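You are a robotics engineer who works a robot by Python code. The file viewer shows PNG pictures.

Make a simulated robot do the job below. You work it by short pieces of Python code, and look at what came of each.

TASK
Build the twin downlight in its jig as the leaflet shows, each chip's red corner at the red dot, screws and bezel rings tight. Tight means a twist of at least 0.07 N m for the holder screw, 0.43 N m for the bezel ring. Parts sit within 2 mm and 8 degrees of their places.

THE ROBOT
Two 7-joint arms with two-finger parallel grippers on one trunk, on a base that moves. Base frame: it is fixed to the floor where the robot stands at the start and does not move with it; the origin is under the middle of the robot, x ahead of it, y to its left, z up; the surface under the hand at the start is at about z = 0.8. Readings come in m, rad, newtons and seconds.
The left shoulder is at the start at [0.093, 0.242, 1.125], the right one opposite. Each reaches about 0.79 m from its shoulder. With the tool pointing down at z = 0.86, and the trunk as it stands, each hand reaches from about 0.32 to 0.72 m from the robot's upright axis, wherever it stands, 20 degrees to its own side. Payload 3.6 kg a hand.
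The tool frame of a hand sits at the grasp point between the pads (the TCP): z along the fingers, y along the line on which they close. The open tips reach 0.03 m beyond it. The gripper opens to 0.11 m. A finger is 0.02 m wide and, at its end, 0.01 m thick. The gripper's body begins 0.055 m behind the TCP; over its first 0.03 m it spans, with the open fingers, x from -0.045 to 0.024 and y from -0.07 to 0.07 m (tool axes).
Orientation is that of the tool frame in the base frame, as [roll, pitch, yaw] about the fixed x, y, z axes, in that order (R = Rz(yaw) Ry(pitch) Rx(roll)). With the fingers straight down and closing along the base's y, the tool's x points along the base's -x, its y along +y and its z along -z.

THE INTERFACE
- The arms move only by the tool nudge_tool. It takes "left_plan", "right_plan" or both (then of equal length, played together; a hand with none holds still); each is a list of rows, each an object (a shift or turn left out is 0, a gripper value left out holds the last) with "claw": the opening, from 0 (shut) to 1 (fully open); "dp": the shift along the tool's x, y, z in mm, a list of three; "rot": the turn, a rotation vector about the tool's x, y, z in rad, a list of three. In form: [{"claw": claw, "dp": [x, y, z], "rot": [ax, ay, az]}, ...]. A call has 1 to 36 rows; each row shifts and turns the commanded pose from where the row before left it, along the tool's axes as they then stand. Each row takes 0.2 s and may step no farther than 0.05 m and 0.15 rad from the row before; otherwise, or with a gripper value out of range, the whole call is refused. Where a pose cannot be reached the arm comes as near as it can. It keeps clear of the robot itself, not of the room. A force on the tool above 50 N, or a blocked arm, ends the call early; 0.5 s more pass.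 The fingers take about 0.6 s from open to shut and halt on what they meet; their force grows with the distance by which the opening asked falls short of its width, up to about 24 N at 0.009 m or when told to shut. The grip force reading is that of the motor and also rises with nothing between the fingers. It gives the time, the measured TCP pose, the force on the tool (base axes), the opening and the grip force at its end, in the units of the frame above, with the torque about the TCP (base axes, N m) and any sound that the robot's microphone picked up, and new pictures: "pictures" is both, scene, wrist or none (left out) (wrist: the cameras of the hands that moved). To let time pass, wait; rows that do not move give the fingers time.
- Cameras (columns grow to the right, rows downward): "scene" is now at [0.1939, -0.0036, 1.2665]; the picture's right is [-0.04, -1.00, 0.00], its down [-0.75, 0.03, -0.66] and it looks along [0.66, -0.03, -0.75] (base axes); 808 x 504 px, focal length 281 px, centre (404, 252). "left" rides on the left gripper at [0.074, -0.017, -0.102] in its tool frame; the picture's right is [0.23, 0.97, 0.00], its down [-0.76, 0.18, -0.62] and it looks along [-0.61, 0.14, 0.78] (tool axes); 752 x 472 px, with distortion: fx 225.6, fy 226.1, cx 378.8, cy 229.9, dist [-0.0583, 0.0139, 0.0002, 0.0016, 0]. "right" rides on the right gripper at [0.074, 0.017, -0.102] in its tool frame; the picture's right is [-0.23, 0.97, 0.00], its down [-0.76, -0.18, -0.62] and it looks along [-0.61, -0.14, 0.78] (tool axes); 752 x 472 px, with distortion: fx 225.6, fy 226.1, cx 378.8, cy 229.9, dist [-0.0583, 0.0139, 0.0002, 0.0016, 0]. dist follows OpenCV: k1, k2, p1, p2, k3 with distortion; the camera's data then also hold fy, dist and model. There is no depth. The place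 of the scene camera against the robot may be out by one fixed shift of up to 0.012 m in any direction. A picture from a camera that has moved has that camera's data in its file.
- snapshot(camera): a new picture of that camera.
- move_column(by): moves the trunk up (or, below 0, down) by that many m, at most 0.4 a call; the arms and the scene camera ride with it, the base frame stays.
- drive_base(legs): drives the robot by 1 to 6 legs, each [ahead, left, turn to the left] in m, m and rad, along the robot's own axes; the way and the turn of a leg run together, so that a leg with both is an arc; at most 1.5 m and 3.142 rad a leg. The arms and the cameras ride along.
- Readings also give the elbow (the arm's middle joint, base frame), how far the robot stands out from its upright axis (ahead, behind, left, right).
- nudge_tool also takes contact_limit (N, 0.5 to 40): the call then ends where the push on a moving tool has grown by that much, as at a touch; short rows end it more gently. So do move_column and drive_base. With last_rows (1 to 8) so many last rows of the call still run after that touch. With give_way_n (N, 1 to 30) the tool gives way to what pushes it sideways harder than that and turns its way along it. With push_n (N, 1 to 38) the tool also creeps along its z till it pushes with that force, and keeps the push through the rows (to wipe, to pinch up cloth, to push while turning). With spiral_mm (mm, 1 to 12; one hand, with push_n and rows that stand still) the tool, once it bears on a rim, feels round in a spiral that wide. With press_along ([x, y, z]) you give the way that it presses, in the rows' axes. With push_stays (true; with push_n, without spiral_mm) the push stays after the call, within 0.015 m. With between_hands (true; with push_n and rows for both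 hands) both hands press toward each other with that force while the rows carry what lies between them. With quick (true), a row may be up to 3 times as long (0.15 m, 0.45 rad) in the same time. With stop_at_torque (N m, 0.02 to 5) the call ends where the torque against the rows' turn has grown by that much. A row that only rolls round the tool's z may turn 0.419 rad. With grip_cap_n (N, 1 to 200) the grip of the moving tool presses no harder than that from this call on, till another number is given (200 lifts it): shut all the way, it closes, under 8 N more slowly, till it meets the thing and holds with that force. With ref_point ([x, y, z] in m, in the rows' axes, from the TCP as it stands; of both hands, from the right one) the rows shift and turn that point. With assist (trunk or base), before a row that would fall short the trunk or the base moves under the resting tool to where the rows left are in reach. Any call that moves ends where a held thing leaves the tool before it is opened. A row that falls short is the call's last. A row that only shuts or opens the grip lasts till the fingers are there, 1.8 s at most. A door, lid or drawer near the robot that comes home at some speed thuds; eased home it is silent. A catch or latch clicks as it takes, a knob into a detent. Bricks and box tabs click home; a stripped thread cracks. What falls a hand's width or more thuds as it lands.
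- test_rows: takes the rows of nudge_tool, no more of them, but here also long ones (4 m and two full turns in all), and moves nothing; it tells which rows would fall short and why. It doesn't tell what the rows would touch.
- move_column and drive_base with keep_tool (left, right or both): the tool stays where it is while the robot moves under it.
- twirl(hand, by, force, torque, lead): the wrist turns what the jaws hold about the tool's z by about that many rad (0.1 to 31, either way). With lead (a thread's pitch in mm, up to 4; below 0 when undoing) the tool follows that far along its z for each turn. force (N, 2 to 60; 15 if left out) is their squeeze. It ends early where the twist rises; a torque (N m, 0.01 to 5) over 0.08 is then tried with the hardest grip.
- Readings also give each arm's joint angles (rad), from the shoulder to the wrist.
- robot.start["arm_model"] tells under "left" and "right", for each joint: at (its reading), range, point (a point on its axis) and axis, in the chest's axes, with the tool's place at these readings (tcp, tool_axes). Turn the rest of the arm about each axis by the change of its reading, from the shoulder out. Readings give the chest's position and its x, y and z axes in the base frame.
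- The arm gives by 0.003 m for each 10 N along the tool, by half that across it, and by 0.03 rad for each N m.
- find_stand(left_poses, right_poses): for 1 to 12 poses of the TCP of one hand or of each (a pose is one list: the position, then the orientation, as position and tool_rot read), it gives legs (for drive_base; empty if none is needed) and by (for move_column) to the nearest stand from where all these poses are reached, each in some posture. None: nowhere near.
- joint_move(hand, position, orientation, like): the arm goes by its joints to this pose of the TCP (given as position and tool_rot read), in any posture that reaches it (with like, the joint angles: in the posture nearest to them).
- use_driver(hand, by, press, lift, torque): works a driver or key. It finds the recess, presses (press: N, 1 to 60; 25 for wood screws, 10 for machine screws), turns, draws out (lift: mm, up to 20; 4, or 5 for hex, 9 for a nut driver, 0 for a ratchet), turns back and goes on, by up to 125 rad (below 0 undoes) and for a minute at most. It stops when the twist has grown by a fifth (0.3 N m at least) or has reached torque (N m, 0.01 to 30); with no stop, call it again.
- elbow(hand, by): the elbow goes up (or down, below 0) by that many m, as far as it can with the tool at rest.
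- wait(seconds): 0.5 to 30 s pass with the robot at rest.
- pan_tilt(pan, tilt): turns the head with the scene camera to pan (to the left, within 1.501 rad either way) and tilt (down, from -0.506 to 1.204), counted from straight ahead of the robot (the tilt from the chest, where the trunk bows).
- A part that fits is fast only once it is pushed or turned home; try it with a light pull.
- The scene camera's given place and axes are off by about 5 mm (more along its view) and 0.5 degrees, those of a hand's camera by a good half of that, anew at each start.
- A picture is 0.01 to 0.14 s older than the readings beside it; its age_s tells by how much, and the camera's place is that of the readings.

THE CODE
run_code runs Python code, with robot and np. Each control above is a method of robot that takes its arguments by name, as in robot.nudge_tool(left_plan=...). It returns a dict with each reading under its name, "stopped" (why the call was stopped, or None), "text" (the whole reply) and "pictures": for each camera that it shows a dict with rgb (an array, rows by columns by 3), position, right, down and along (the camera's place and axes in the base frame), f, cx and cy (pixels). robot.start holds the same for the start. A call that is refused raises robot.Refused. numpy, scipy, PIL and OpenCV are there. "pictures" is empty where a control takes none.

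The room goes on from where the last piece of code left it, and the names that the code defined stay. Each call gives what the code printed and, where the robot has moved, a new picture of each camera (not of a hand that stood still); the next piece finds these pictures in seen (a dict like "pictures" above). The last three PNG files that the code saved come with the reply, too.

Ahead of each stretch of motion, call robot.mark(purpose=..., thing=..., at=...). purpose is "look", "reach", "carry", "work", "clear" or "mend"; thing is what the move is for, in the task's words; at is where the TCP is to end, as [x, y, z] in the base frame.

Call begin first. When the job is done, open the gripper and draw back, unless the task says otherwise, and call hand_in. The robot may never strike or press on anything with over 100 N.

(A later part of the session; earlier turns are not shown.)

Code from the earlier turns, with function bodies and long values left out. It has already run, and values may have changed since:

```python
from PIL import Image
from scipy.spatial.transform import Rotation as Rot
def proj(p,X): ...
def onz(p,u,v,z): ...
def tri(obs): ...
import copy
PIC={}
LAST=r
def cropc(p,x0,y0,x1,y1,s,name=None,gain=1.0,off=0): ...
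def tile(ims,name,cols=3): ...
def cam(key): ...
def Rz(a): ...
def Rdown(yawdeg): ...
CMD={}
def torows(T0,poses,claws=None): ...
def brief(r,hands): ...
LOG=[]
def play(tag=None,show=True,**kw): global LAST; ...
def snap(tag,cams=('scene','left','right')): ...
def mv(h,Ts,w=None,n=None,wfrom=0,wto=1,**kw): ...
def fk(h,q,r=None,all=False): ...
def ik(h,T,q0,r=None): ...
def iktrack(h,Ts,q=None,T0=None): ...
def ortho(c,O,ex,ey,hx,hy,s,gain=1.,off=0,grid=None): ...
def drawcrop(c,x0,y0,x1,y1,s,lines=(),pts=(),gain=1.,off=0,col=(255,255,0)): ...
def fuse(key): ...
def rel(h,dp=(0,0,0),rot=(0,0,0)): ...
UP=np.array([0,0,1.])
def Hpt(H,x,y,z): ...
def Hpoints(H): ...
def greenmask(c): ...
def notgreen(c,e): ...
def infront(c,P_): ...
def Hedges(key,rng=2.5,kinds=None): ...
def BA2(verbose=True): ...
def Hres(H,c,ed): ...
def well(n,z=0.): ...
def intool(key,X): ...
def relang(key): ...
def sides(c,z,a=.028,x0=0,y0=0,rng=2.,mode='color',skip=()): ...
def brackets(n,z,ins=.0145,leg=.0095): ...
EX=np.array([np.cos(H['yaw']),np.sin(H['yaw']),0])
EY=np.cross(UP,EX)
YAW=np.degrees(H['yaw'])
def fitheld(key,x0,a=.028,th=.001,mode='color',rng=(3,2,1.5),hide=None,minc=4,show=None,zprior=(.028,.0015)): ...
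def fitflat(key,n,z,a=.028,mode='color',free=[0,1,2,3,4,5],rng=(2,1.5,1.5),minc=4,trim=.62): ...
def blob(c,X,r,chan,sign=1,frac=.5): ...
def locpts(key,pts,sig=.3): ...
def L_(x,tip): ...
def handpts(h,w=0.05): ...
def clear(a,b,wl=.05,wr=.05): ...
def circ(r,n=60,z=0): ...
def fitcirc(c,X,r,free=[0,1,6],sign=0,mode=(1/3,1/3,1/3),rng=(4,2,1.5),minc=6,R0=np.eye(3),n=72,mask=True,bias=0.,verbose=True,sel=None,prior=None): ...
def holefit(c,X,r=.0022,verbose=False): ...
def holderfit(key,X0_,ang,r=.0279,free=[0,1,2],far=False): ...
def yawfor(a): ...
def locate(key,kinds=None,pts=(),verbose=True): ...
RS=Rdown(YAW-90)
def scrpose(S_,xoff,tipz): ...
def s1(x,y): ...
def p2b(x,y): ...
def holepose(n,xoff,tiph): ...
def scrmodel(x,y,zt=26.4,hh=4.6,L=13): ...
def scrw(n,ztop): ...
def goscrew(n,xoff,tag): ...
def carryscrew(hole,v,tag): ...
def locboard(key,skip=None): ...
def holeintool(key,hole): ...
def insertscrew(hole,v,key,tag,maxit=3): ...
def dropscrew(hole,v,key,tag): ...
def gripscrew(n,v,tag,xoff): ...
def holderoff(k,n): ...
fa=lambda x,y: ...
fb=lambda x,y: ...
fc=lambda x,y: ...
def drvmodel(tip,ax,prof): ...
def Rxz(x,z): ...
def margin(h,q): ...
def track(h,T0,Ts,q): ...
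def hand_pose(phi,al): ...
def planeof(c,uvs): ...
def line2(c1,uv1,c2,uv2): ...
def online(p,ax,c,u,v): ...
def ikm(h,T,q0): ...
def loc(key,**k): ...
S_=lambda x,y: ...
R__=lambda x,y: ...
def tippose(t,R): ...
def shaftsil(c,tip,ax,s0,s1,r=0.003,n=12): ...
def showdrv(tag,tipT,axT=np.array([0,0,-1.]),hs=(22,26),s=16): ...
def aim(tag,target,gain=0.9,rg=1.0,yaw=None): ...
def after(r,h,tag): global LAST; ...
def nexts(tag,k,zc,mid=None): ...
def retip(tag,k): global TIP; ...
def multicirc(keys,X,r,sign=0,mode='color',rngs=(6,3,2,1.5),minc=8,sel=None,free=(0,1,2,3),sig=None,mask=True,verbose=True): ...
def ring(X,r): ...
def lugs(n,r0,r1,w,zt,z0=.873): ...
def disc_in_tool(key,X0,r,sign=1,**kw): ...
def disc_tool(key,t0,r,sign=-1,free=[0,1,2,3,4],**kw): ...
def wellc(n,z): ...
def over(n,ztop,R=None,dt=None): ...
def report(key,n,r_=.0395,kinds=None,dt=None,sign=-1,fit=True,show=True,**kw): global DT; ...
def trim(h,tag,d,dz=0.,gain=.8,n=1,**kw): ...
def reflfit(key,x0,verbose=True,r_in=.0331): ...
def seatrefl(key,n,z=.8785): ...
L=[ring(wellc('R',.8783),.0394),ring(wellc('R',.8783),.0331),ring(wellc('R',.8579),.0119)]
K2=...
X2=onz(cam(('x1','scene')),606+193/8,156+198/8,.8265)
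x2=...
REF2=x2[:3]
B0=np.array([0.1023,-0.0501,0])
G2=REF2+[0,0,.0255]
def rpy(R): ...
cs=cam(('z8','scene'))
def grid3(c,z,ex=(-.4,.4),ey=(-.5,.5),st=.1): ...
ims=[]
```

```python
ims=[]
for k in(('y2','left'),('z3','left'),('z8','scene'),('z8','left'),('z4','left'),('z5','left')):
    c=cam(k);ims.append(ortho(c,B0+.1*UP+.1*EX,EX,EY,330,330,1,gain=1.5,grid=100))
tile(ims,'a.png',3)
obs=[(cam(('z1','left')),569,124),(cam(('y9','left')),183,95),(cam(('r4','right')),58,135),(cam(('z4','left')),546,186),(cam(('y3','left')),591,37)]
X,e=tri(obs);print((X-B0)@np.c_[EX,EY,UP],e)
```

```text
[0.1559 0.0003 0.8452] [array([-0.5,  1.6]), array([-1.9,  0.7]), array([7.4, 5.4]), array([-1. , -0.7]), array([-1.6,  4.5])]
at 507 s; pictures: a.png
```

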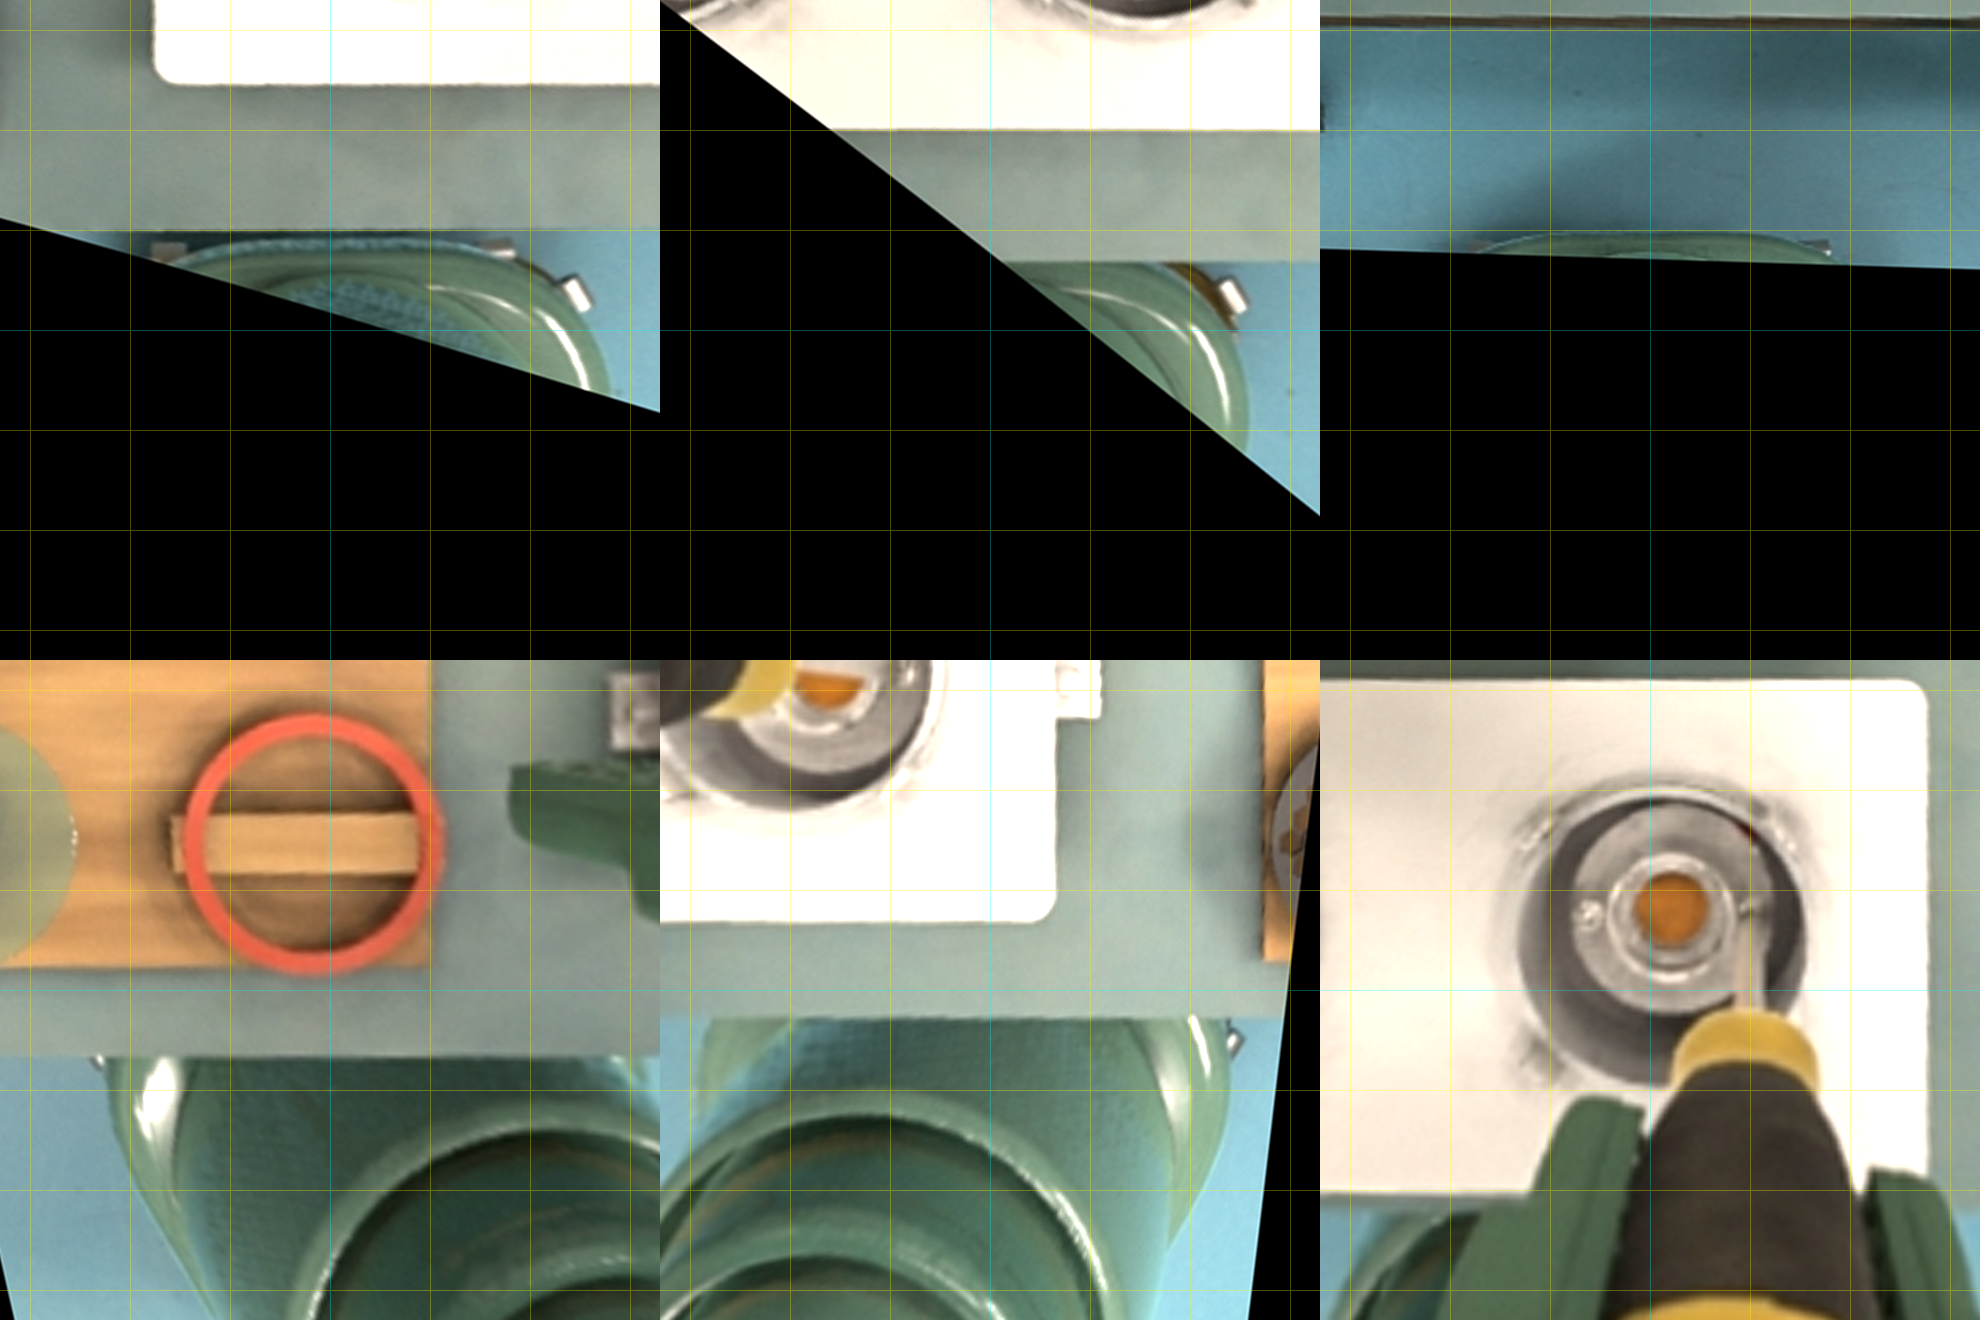

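```python
cs=cam(('A','scene'))
print('wall foot',[np.round((onz(cs,u,v,0)-B0)@np.c_[EX,EY],3) for u,v in((50,340),(150,337),(20,336))])
c0=cam(('start','scene'));print('wall foot right',[np.round((onz(c0,u,v,0)-B0)@np.c_[EX,EY],3) for u,v in((705,288),(780,345),(60,380))])
def at_stand(ex,ey,th):
    r=dict(LAST);Rt=Rz(np.radians(th));Bn=B0+ex*EX+ey*EY
    r['chest position']=Bn+Rt@(np.array(LAST['chest position'])-B0);r['chest axes']=(Rt@np.array(LAST['chest axes']).T).T;return r
q0=np.array([1.745,0.904,-1.812,1.292,-1.977,1.566,-1.641])
for st in((.07,-.23,30),(.06,-.24,35),(.05,-.25,45),(.025,-.36,30),(.06,-.25,40)):
    for yaw in(-20,-50,-79):
        q,e=ik('right',(G2,Rdown(yaw)),q0,r=at_stand(*st));print(st,yaw,np.round(q,2),round(e,3))
A=handpts('right',.094)
for yaw in(-15,-30,-50,-79): print(yaw,((G2+A@Rdown(yaw).T-B0)@EX).max())
```

```text
wall foot [array([0.787, 1.617]), array([0.79 , 1.163]), array([0.811, 1.772])]
wall foot right [array([ 0.547, -1.775]), array([ 0.207, -1.825]), array([0.793, 1.347])]
(0.07, -0.23, 30) -20 [ 1.91  1.26 -2.25  0.78 -1.57  1.39 -2.98] 0.179
(0.07, -0.23, 30) -50 [ 1.59  1.15 -1.76  0.44 -1.76  1.62 -2.76] 0.001
(0.07, -0.23, 30) -79 [ 1.59  1.15 -1.75  0.44 -1.77  1.62 -2.25] 0.0
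(0.06, -0.24, 35) -20 [ 2.    1.37 -2.34  0.8  -1.57  1.38 -2.98] 0.192
(0.06, -0.24, 35) -50 [ 1.56  1.24 -1.75  0.43 -1.72  1.61 -2.77] 0.001
(0.06, -0.24, 35) -79 [ 1.55  1.24 -1.75  0.43 -1.73  1.61 -2.27] 0.0
(0.05, -0.25, 45) -20 [ 0.84  1.64 -1.19  0.84 -1.58  1.34 -2.98] 0.247
(0.05, -0.25, 45) -50 [ 1.39  1.41 -1.76  0.34 -1.53  1.59 -2.88] 0.001
(0.05, -0.25, 45) -79 [ 1.39  1.41 -1.76  0.34 -1.53  1.59 -2.37] 0.001
(0.025, -0.36, 30) -20 [ 1.73  0.94 -2.05  0.51 -1.58  1.53 -2.98] 0.052
(0.025, -0.36, 30) -50 [ 1.62  0.86 -1.74  0.31 -1.82  1.66 -2.61] 0.001
(0.025, -0.36, 30) -79 [ 1.61  0.86 -1.73  0.3  -1.83  1.66 -2.1 ] 0.001
(0.06, -0.25, 40) -20 [ 2.27  1.51 -2.55  0.84 -1.66  1.41 -2.98] 0.177
(0.06, -0.25, 40) -50 [ 1.57  1.41 -1.81  0.57 -1.67  1.56 -2.71] 0.0
(0.06, -0.25, 40) -79 [ 1.57  1.41 -1.81  0.57 -1.67  1.56 -2.21] 0.0
-15 0.884789620485684
-30 0.8945601513881982
-50 0.8987012733147483
-79 0.88639005651711
at 507 s; pictures: none, as the robot has not moved
```

```python
ims=[]
for k in(('x0','left'),('y2','left'),('z8','left'),('start','left')):
    c=cam(k);print(k,np.round((c['position']-B0)@np.c_[EX,EY,UP],3));ims.append(ortho(c,B0+.8*EX+1.0*EY,EX,EY,300,480,1,gain=1.3,grid=100))
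tile(ims,'a.png',2)
Image.fromarray(cropc(cam(('y1','right')),0,170,380,330,5,gain=1.4)).save('b.png')
Image.fromarray(cropc(cam(('r1','right')),500,100,752,420,4,gain=1.4)).save('c.png')
```

```text
('x0', 'left') [0.402 0.264 1.157]
('y2', 'left') [0.313 0.089 1.146]
('z8', 'left') [0.388 0.298 1.125]
('start', 'left') [0.309 0.186 1.241]
at 507 s; pictures: a.png, b.png, c.png
```

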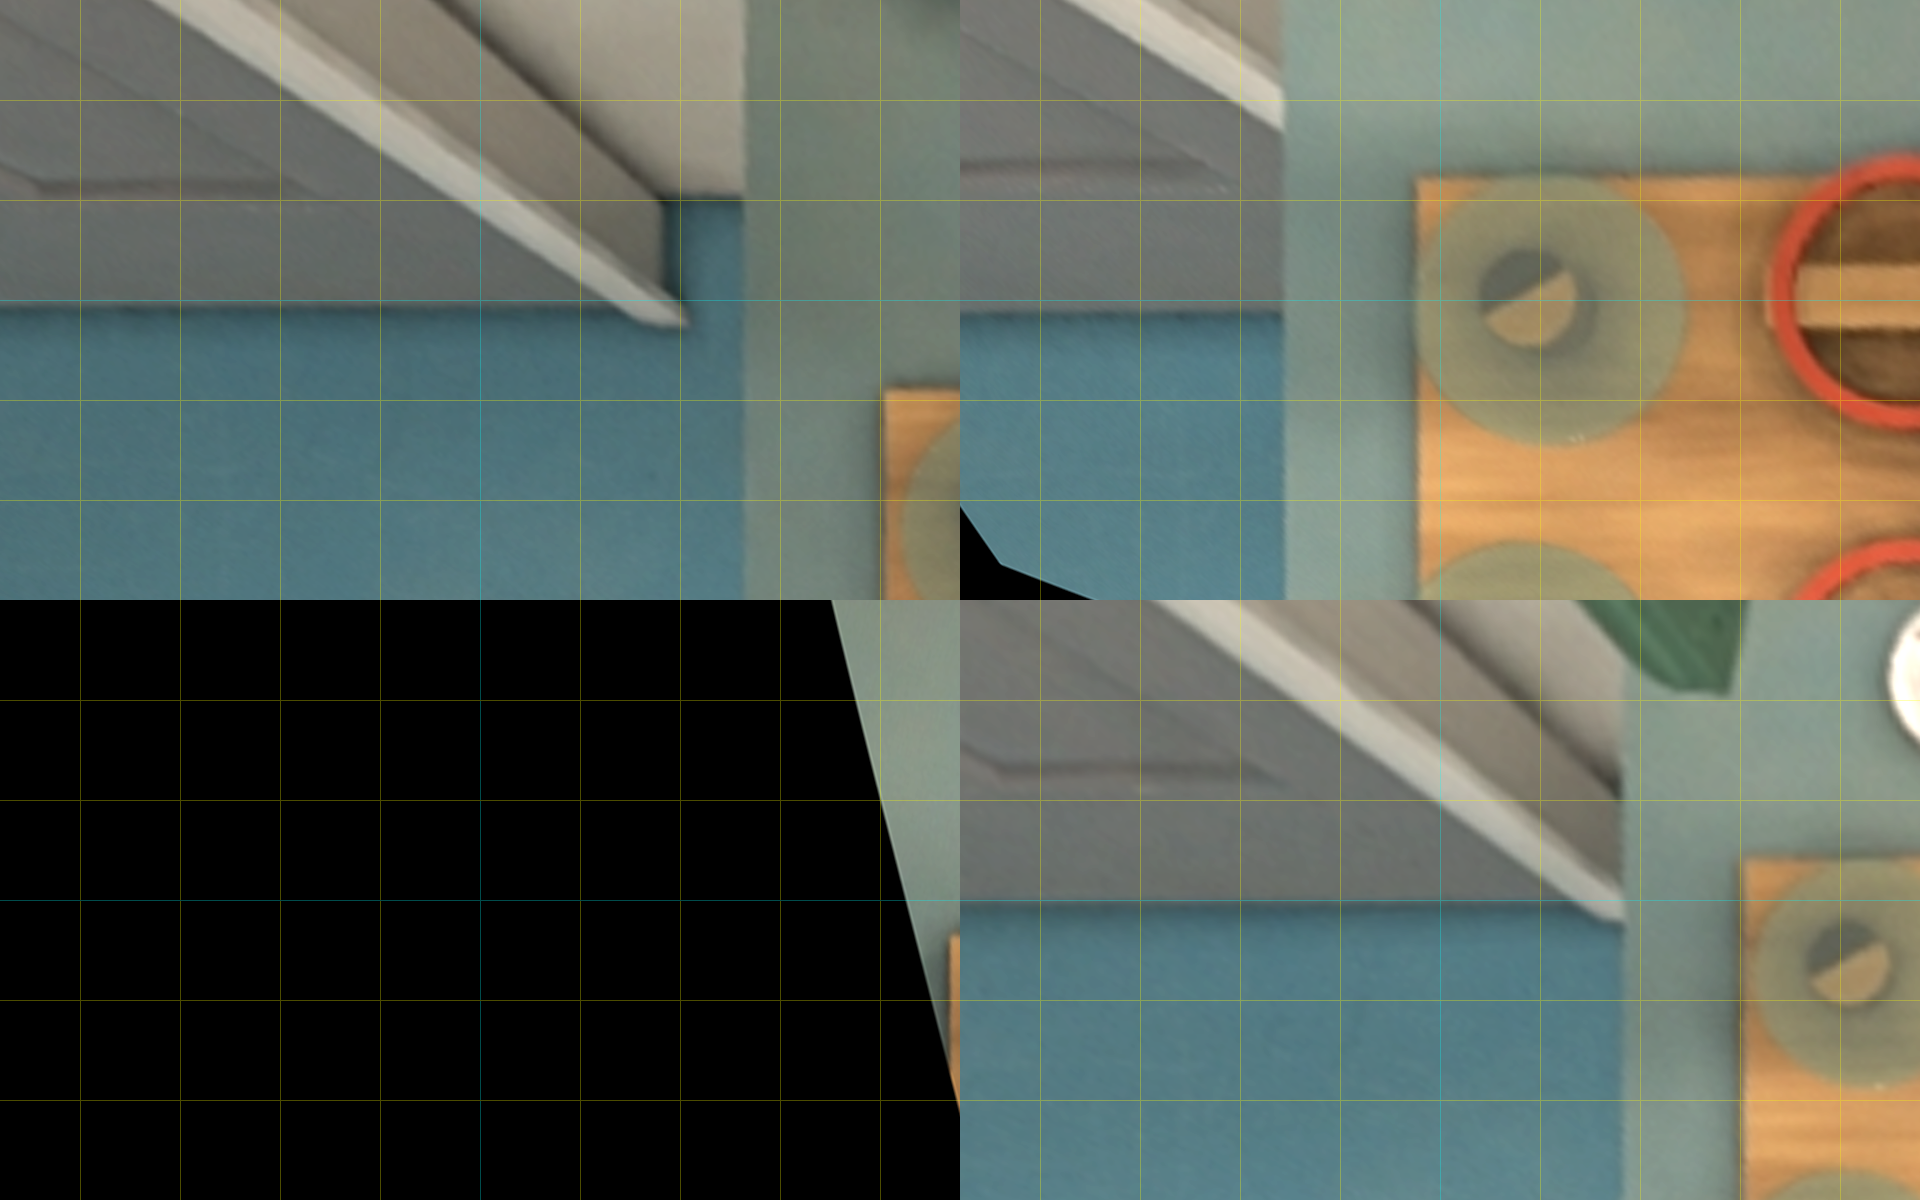

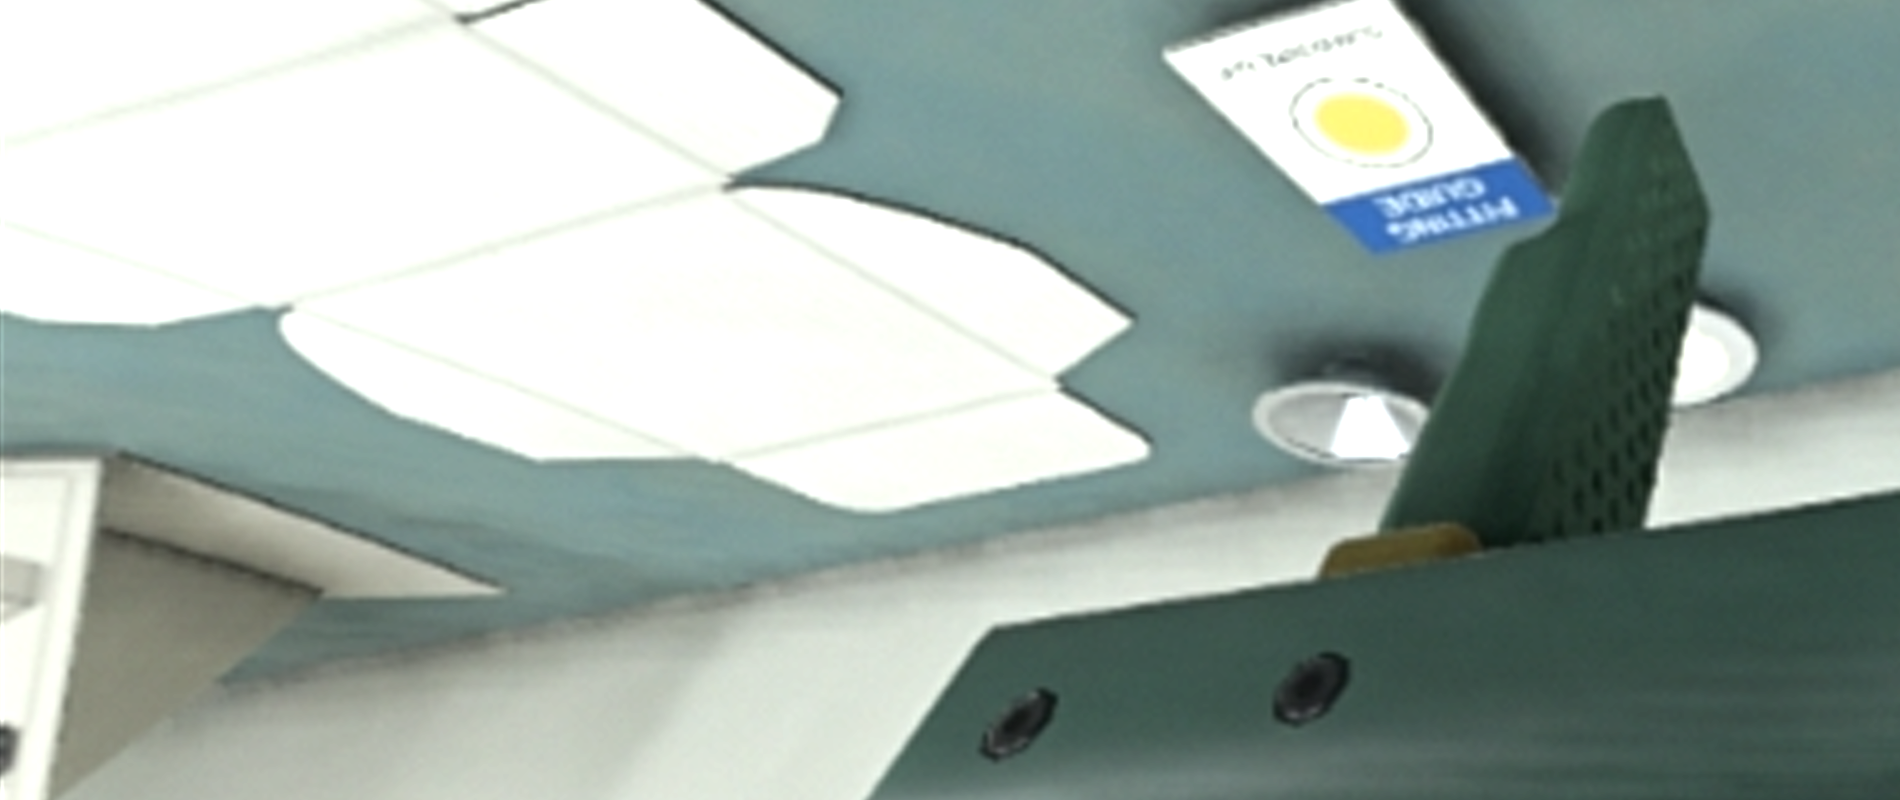

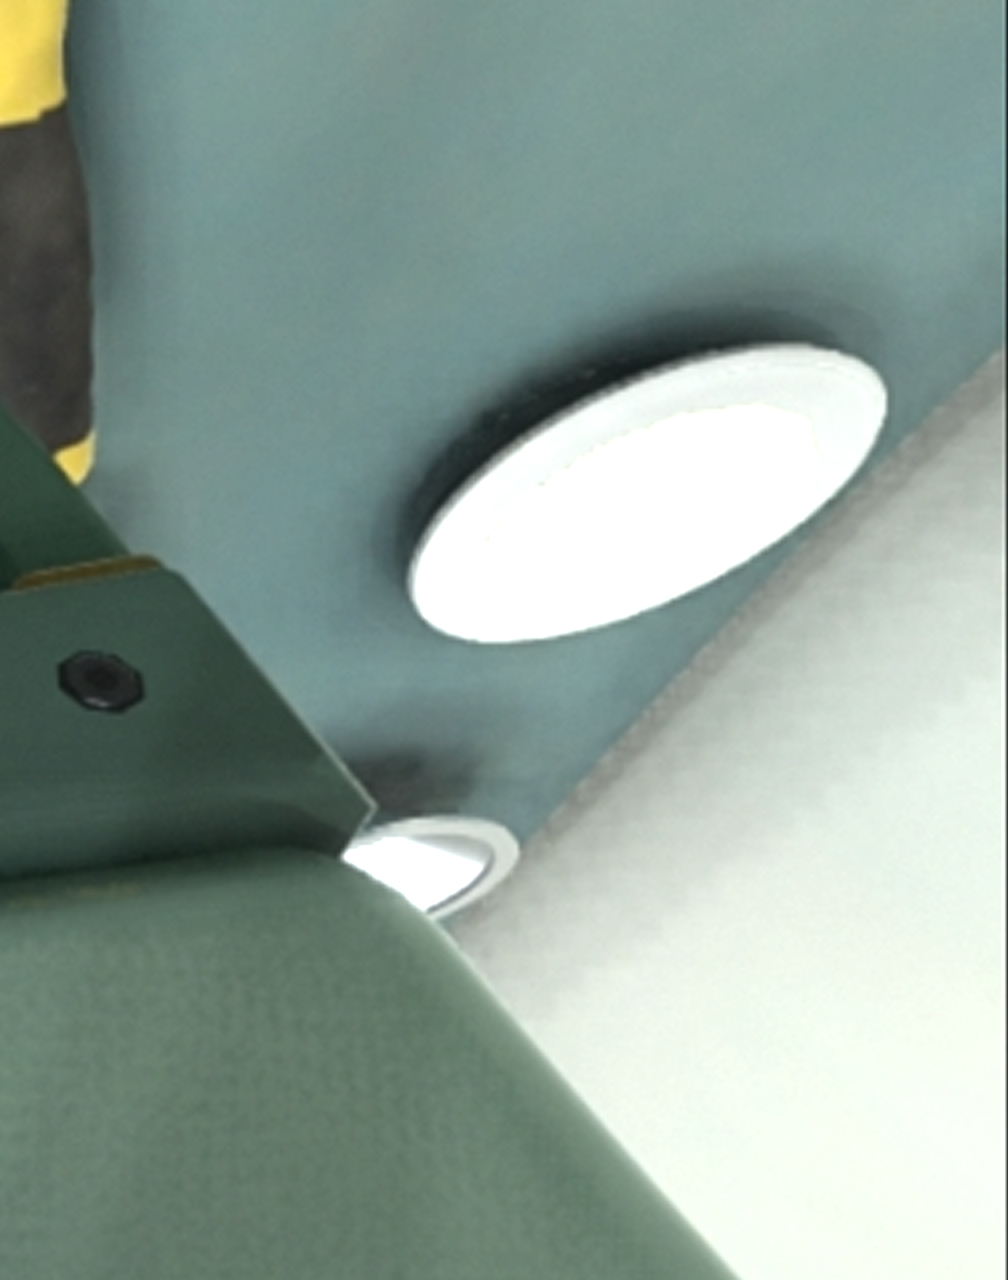

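```python
for tag,cm,r_ in LOG:
    if tag in('x1','x3','r1','r2','r3','z9'):
        x,y,h=r_['robot x, y, heading'];f=np.array([np.cos(h),np.sin(h),0]);p=np.array(r_['right_position'])
        pts=fk('right',r_['right_joint angles'],r_,all=True)[1]
        print(tag,r_['stands out'],round(r_['stands out'][0]-(p-[x,y,0])@f,3),np.round((pts[4:]-p)@f,3),r_['right_gripper_width'])
for st in((.07,-.23,30),(.06,-.25,38),(.065,-.24,35)):
    rr=at_stand(*st);q,e=ik('right',(G2,RS),q0,r=rr);pts=fk('right',q,rr,all=True)[1];print(st,np.round(q,2),e,np.round((pts[3:]-G2)@np.c_[EX,EY,UP],3))
    for dz in(.02,.06,.10): print(dz,np.round(ik('right',(G2+[0,0,dz],RS),q,r=rr)[0],2),round(ik('right',(G2+[0,0,dz],RS),q,r=rr)[1],3))
```

```text
x1 [0.723, 0.324, 0.537, 0.442] 0.06 [-0.193 -0.003 -0.003] 0.0443
x3 [0.725, 0.324, 0.537, 0.428] 0.061 [-0.19  -0.002 -0.001] 0.0264
z9 [0.723, 0.324, 0.548, 0.426] 0.06 [-0.191 -0.002 -0.002] 0.0265
r1 [0.642, 0.324, 0.548, 0.537] 0.064 [-0.179 -0.001 -0.001] 0.094
r2 [0.636, 0.324, 0.548, 0.537] 0.063 [-0.175  0.001  0.001] 0.0875
r3 [0.634, 0.324, 0.548, 0.537] 0.059 [-0.177 -0.001 -0.001] 0.0776
(0.07, -0.23, 30) [ 1.59  1.15 -1.75  0.44 -1.77  1.62 -2.25] 0.00044460314745340497 [[-0.272  0.084  0.243]
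 [-0.188  0.038  0.232]
 [-0.     0.     0.19 ]
 [-0.     0.     0.135]]
0.02 [ 1.66  1.18 -1.77  0.5  -1.83  1.66 -2.24] 0.0
0.06 [ 1.8   1.22 -1.8   0.56 -1.94  1.77 -2.25] 0.0
0.1 [ 1.94  1.22 -1.85  0.57 -2.04  1.89 -2.3 ] 0.0
(0.06, -0.25, 38) [ 1.58  1.36 -1.79  0.56 -1.7   1.57 -2.2 ] 0.00025363071685503055 [[-0.273  0.074  0.252]
 [-0.187  0.031  0.239]
 [-0.     0.     0.19 ]
 [-0.     0.     0.135]]
0.02 [ 1.66  1.39 -1.79  0.61 -1.79  1.63 -2.2 ] 0.0
0.06 [ 1.81  1.43 -1.77  0.65 -1.99  1.78 -2.23] 0.0
0.1 [ 1.96  1.43 -1.76  0.66 -2.18  1.93 -2.3 ] 0.0
(0.065, -0.24, 35) [ 1.58  1.29 -1.77  0.53 -1.73  1.59 -2.21] 0.00028314518567670643 [[-0.273  0.076  0.25 ]
 [-0.187  0.033  0.236]
 [-0.     0.     0.19 ]
 [-0.     0.     0.135]]
0.02 [ 1.66  1.32 -1.78  0.58 -1.81  1.64 -2.21] 0.0
0.06 [ 1.81  1.36 -1.79  0.63 -1.97  1.77 -2.24] 0.0
0.1 [ 1.97  1.36 -1.81  0.64 -2.12  1.91 -2.3 ] 0.0
at 507 s; pictures: none, as the robot has not moved
```

```python
def TP(ex,ey,z): return B0+ex*EX+ey*EY+z*UP
p0,R0=CMD['right'];TH=38.
RT_=Rdown(YAW-90-TH)
Ts=[(p0+[0,0,.03],R0),(TP(.392,-.09,.965),Rdown(YAW-95)),(TP(.42,-.36,.975),RT_)]
robot.mark(purpose='reach',thing='reflector 2',at=[float(x) for x in G2])
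r=play('s13',right=mv('right',Ts,w=.094,wfrom=.25,wto=.8,step=.045))
key=('s13','scene');loc(key,kinds=['rimL','pN','pF','pL','pR'])
x,Ws=reflfit(key,np.r_[wellc('R',.8783),0,0,0]);d=x[:3]-wellc('R',0);print(np.round([d@EX*1e3,d@EY*1e3,d[2]*1e3],2))
Image.fromarray(drawcrop(cam(key),330,285,490,360,11,lines=L,gain=1.1)).save('a.png')
```

```text
t 509.1 stopped: None
right pos [ 0.5829 -0.3237  0.9762] err mm [-1.3 -2.   1.2] rot err [ 0.0038  0.001  -0.0021] F [0.1, 0.2, 0.0] T [0.02, -0.03, 0.03] w 0.0942 g 0.2 q [1.993, 1.353, -1.682, 2.105, -2.136, 1.998, -0.805]
  > right joints allow a turn about the tool's z of: [3.84, -2.269]
locate ('s13', 'scene') [ 0.02 -0.35 -0.08 -0.85  0.51  0.79] {'rimL': 66, 'pN': 25, 'pF': 25, 'pL': 12, 'pR': 12} med px 0.1
fit mm [499.85 -57.26 873.8 ] deg [-0.16  0.34  0.  ] scale 0.0 n 175 / 180 med px 0.11
[  2.85  -1.23 873.8 ]
at 509 s; pictures: scene, right, a.png
```

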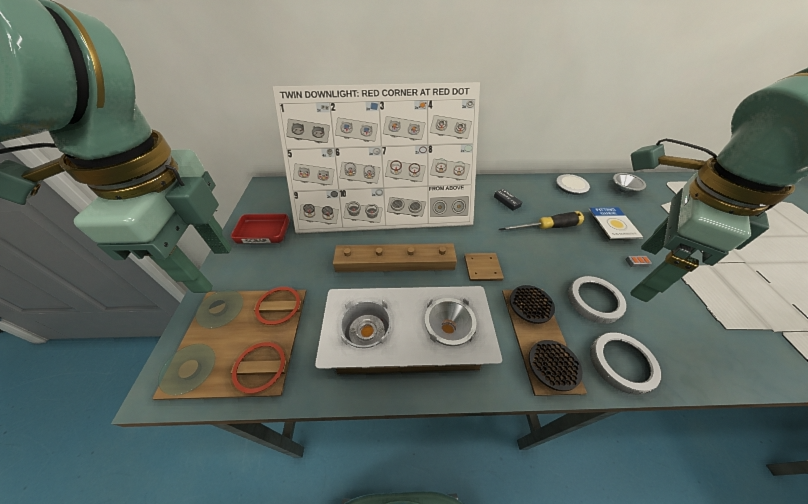

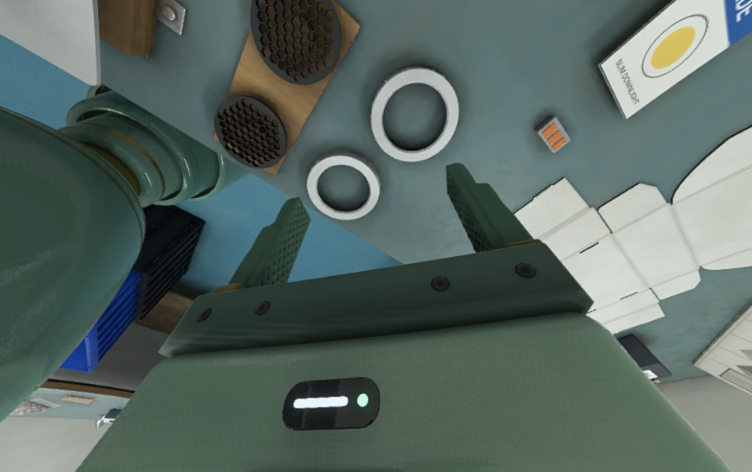

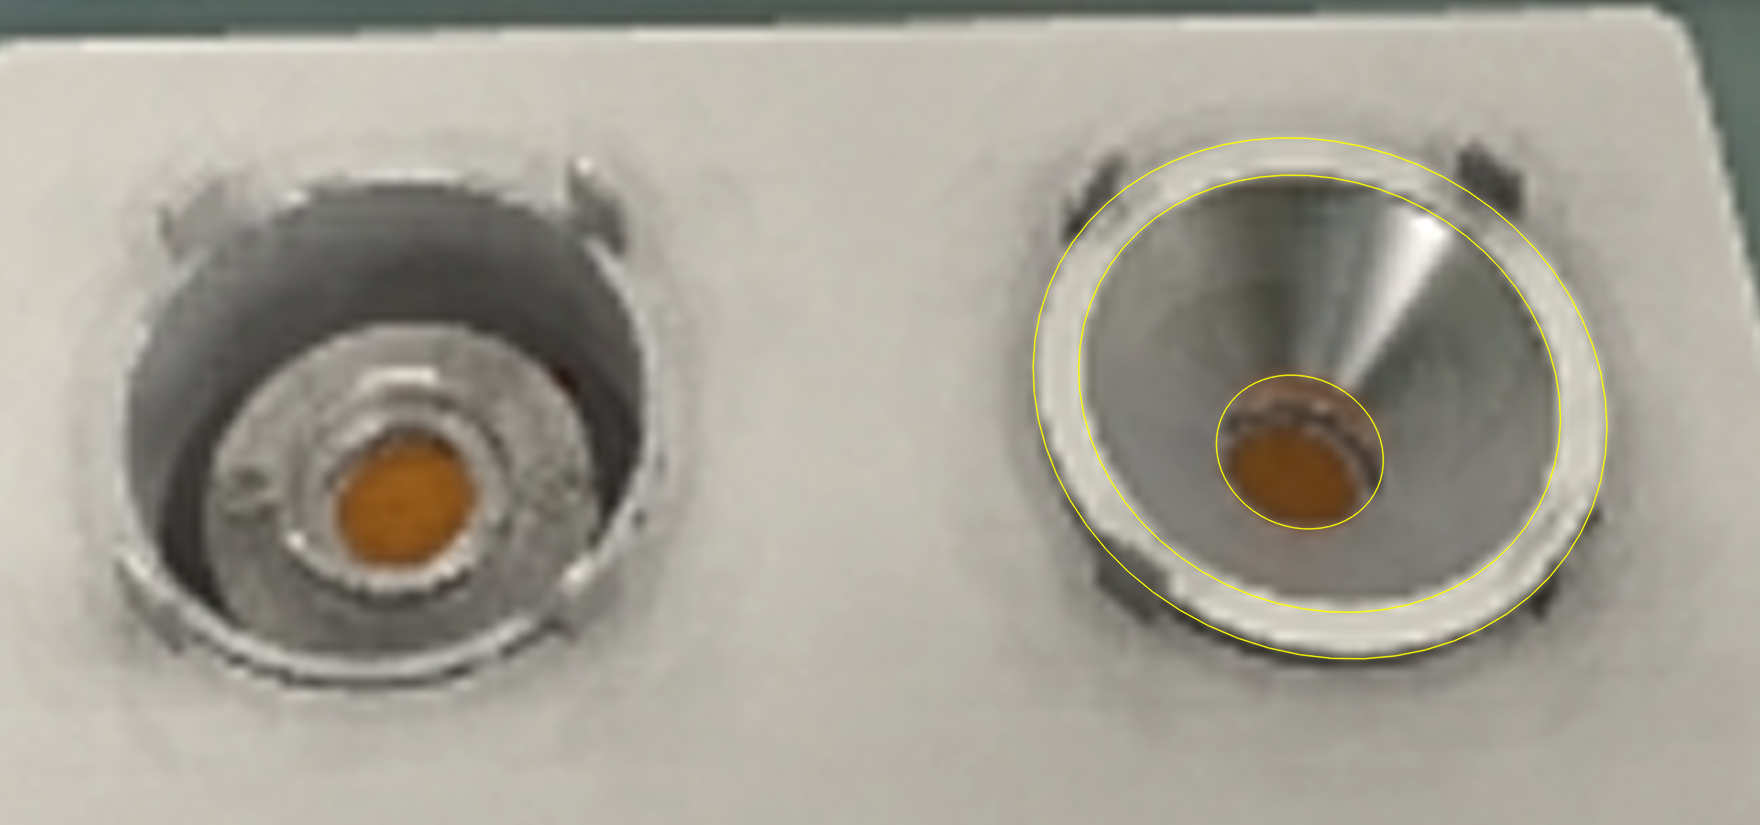

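```python
def leg_to(Pw,head):
    x,y,h=LAST['robot x, y, heading'];th=head-h;d=Rz(-h)[:2,:2]@(np.array(Pw[:2])-[x,y])
    V=np.eye(2) if abs(th)<1e-6 else np.array([[np.sin(th),-(1-np.cos(th))],[1-np.cos(th),np.sin(th)]])/th
    a=np.linalg.solve(V,d);return [float(a[0]),float(a[1]),float(th)],V
def arcpts(leg):
    x,y,h=LAST['robot x, y, heading'];o=[]
    for f in np.linspace(.01,1,8):
        th=leg[2]*f;V=np.array([[np.sin(th),-(1-np.cos(th))],[1-np.cos(th),np.sin(th)]])/th
        o.append((np.r_[np.array([x,y])+Rz(h)[:2,:2]@V@np.array(leg[:2])*f,0]-B0)@np.c_[EX,EY])
    return np.round(o,3)
HOME=list(LAST['robot x, y, heading'])
leg,_=leg_to(TP(.06,-.25,0),HOME[2]+np.radians(TH));print(leg,arcpts(leg).tolist())
def drive(leg,tag):
    global LAST
    x,y,h=LAST['robot x, y, heading'];r=robot.drive_base(legs=[leg]);x2,y2,h2=r['robot x, y, heading'];Rt=Rz(h2-h)
    for k in CMD: CMD[k]=[np.array([x2,y2,0])+Rt@(CMD[k][0]-[x,y,0]),Rt@CMD[k][1]]
    LAST=r;LOG.append((tag,copy.deepcopy(CMD),r));brief(r,['left','right']);snap(tag)
    print(r['robot x, y, heading'],(np.array([x2,y2,0])-B0)@np.c_[EX,EY],r['stands out']);return r
r=drive(leg,'b1')
```

```text
[-0.02855045950535116, -0.2603542604865508, 0.6632251157578453] [[-0.0, -0.003], [-0.002, -0.04], [0.0, -0.077], [0.005, -0.113], [0.014, -0.149], [0.026, -0.184], [0.042, -0.218], [0.06, -0.25]]
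t 511.6 stopped: None
left pos [0.3041 0.1666 1.0183] err mm [-5.2 -0.  -1.7] rot err [ 0.0063 -0.0027  0.0127] F [0.7, -0.5, 0.3] T [0.0, 0.0, -0.02] w 0.0502 g 0.1 q [1.888, 0.97, -1.414, 2.199, 2.517, -2.152, 0.424]
right pos [ 0.7578 -0.2029  0.9752] err mm [-1.7  4.1  0.2] rot err [ 0.0001 -0.0006  0.0049] F [-0.5, 0.7, -0.6] T [0.02, 0.01, -0.01] w 0.0942 g 0.1 q [1.993, 1.349, -1.684, 2.105, -2.14, 2.0, -0.805]
[0.2125, -0.2902, 0.873] [ 0.0615 -0.2569] [0.502, 0.321, 0.548, 0.607]
at 512 s; pictures: scene, right, left
```

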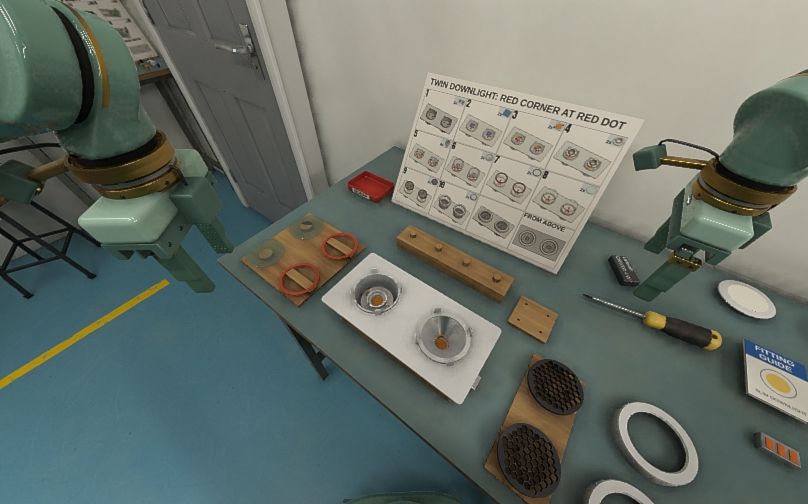

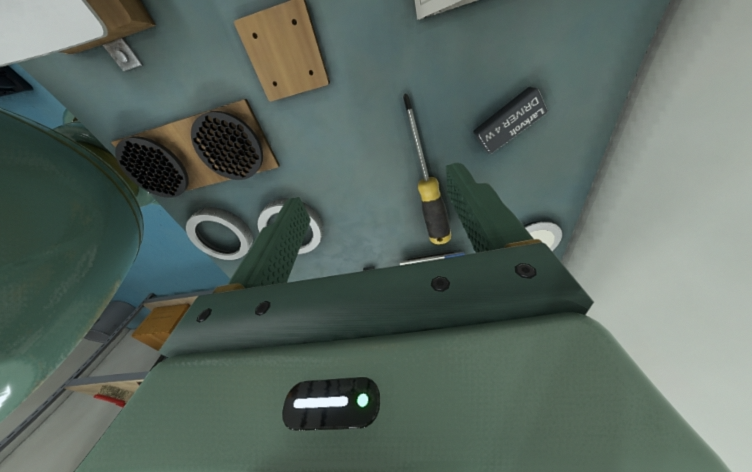

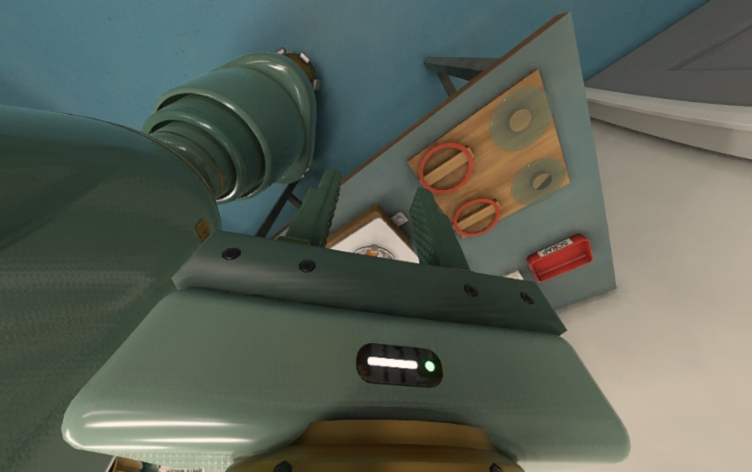

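```python
loc(('b1','scene'),kinds=['rimL','pN','pF','pL','pR'])
CMD['right']=[CMD['right'][0]+np.array([-.0005,.005,0]),Rz(.006)@CMD['right'][1]]
p0,R0=CMD['right']
Ts=[(TP(.73,-.53,.945),RS),(G2+[0,0,.045]-.012*EX+.012*EY,RS),(G2+[0,0,.016],RS)]
pr,_=mv('right',Ts,step=.045);print(np.round([(p-B0)@np.c_[EX,EY,UP] for p,R in pr],3))
print(robot.test_rows(right_plan=torows(CMD['right'],pr+[(G2,RS)]))['text']);q=iktrack('right',Ts+[(G2,RS)])
```

```text
locate ('b1', 'scene') [-0.76  1.26  0.16  0.57  3.74  2.18] {'rimL': 64, 'pN': 25, 'pF': 25, 'pL': 12, 'pR': 12} med px 0.06
[[ 0.624 -0.305  0.975]
 [ 0.639 -0.347  0.973]
 [ 0.656 -0.388  0.969]
 [ 0.674 -0.427  0.964]
 [ 0.693 -0.465  0.958]
 [ 0.713 -0.501  0.951]
 [ 0.734 -0.536  0.944]
 [ 0.759 -0.572  0.932]
 [ 0.784 -0.605  0.914]
 [ 0.804 -0.628  0.888]
 [ 0.811 -0.635  0.868]]
every row is in reach
[ 0.921 -0.428  0.945] [ 1.95  1.74 -1.69  1.56 -2.26  1.99 -1.72] err 0.0 elbow [ 0.682 -0.591  1.12 ]
[ 1.007 -0.506  0.897] [ 1.84  1.53 -1.82  0.89 -1.98  1.72 -2.07] err 0.0 elbow [ 0.722 -0.54   1.123]
[ 1.021 -0.515  0.868] [ 1.69  1.42 -1.83  0.67 -1.79  1.61 -2.15] err 0.0 elbow [ 0.737 -0.513  1.114]
[ 1.021 -0.515  0.852] [ 1.62  1.4  -1.84  0.64 -1.71  1.56 -2.15] err 0.0 elbow [ 0.74  -0.508  1.108]
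at 512 s; pictures: scene
```

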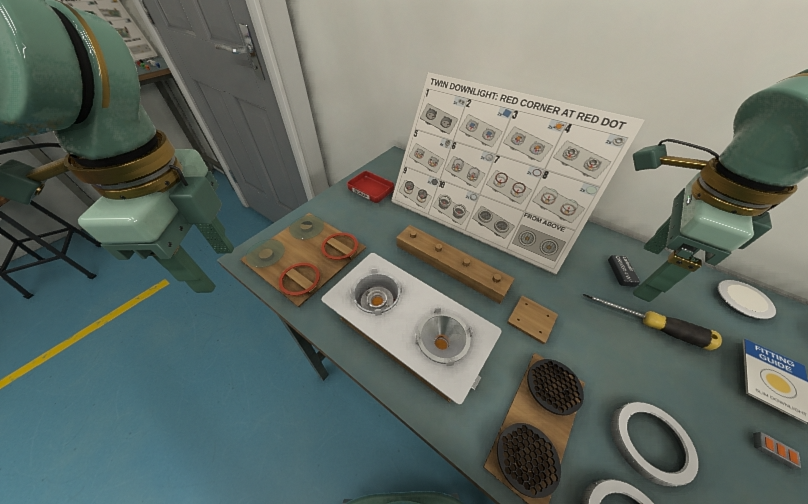

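```python
r=play('b2',right=(pr,None))
key=('b2','right');fuse(key)
x,Ws=reflfit(key,np.r_[REF2,0,0,0]);t=intool(key,x[:3]);print(t)
c=cam(key);u,v=np.round(proj(c,x[:3])[0]).astype(int)
Image.fromarray(drawcrop(c,u-130,v-90,u+130,v+110,5,lines=Ws,gain=1.2)).save('a.png')
```

```text
t 514.2 stopped: None
right pos [ 1.0209 -0.5187  0.8688] err mm [-0.5 -3.7  0.8] rot err [ 0.0003  0.0037 -0.0023] F [0.1, 0.3, -0.3] T [-0.01, 0.03, 0.0] w 0.0942 g 0.1 q [1.682, 1.422, -1.833, 0.66, -1.778, 1.614, -2.162]
  > right joints allow a turn about the tool's z of: [5.061, -0.698]
fit mm [1022.88 -516.85  826.82] deg [ 0.67 -0.12  0.  ] scale 0.0 n 163 / 180 med px 0.2
[ 1.0199  1.4272 42.523 ]
at 514 s; pictures: scene, right, a.png
```

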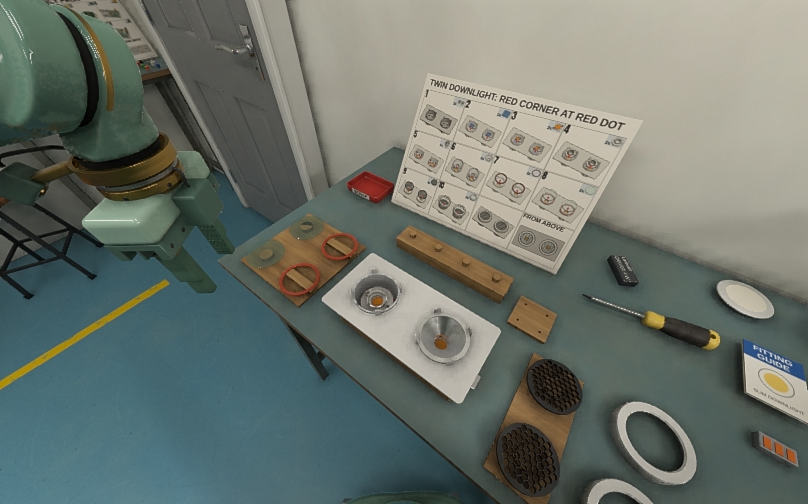

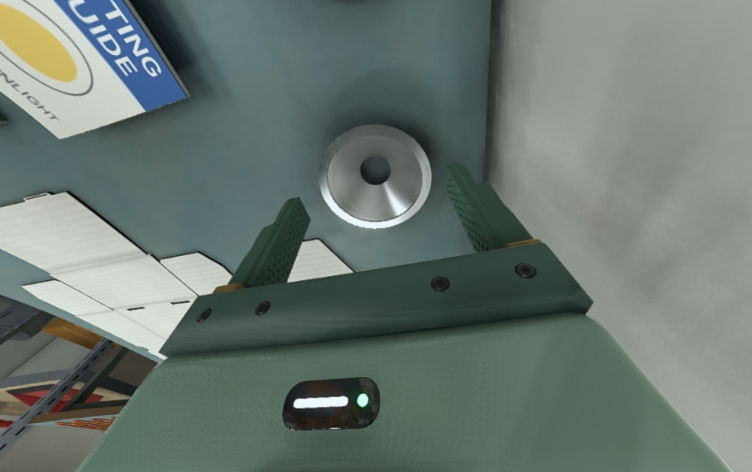

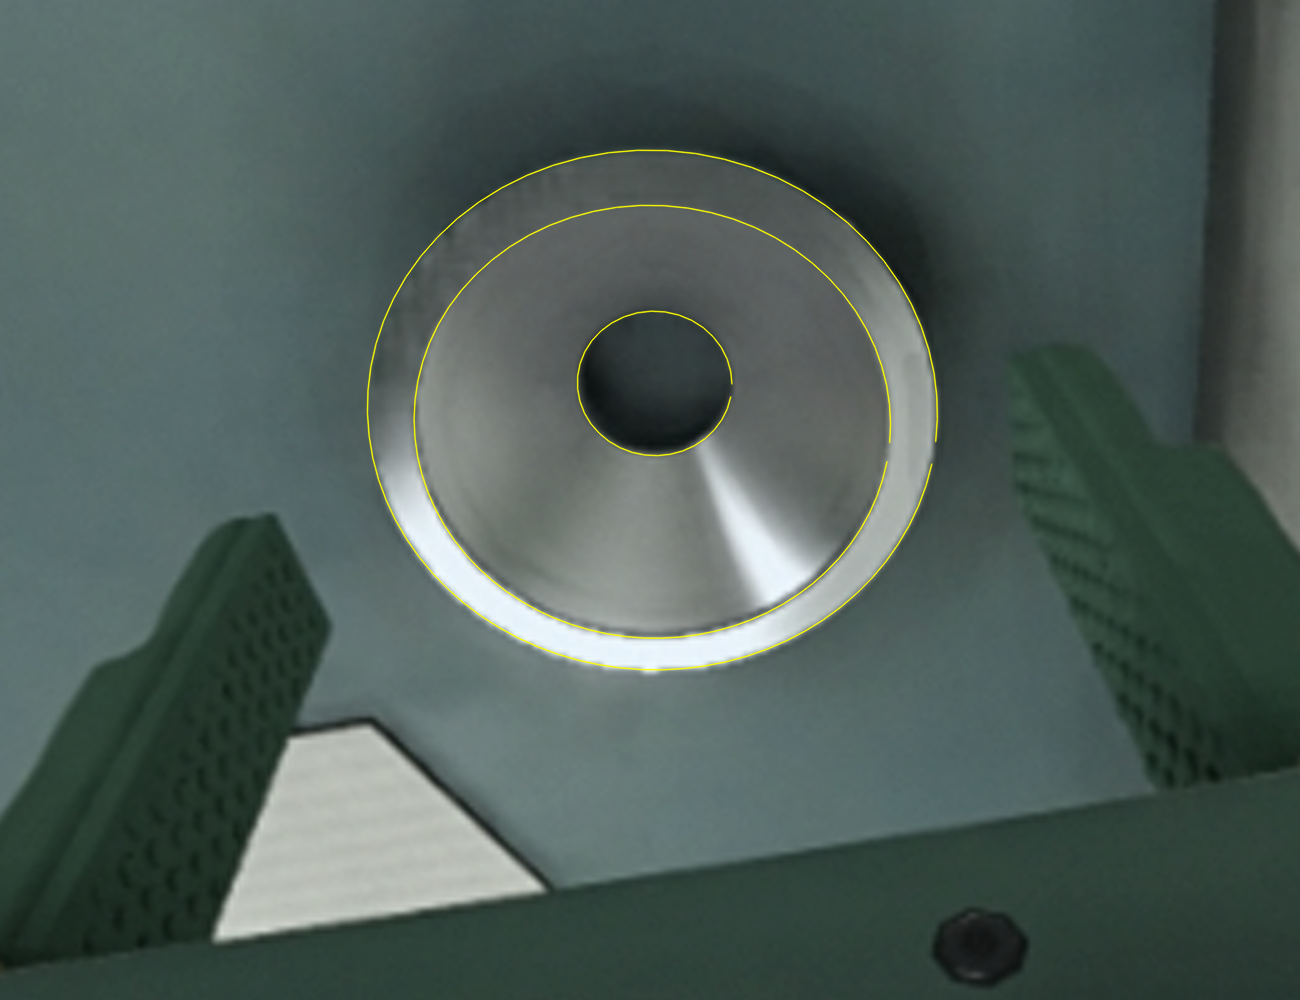

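```python
T=rel('right',(t[0]*.7,t[1]*.7,t[2]-26.3))
r=play('b3',right=mv('right',[T],n=3,w=0.086,wfrom=.3))
key=('b3','right');fuse(key)
x,Ws=reflfit(key,np.r_[x[:3],0,0,0]);t=intool(key,x[:3]);print(t)
```

```text
t 515.1 stopped: None
right pos [ 1.0217 -0.5165  0.8511] err mm [-0.6 -2.4 -0.7] rot err [-0.0011  0.0002 -0.0023] F [0.2, 0.5, 0.5] T [0.03, 0.01, -0.01] w 0.0862 g 0.2 q [1.609, 1.393, -1.831, 0.623, -1.696, 1.555, -2.159]
  > right joints allow a turn about the tool's z of: [5.061, -0.873]
fit mm [1021.63 -516.08  825.39] deg [-0.1   0.08  0.  ] scale 0.0 n 158 / 180 med px 0.18
[-0.4495 -0.7231 26.3401]
at 515 s; pictures: scene, right
```

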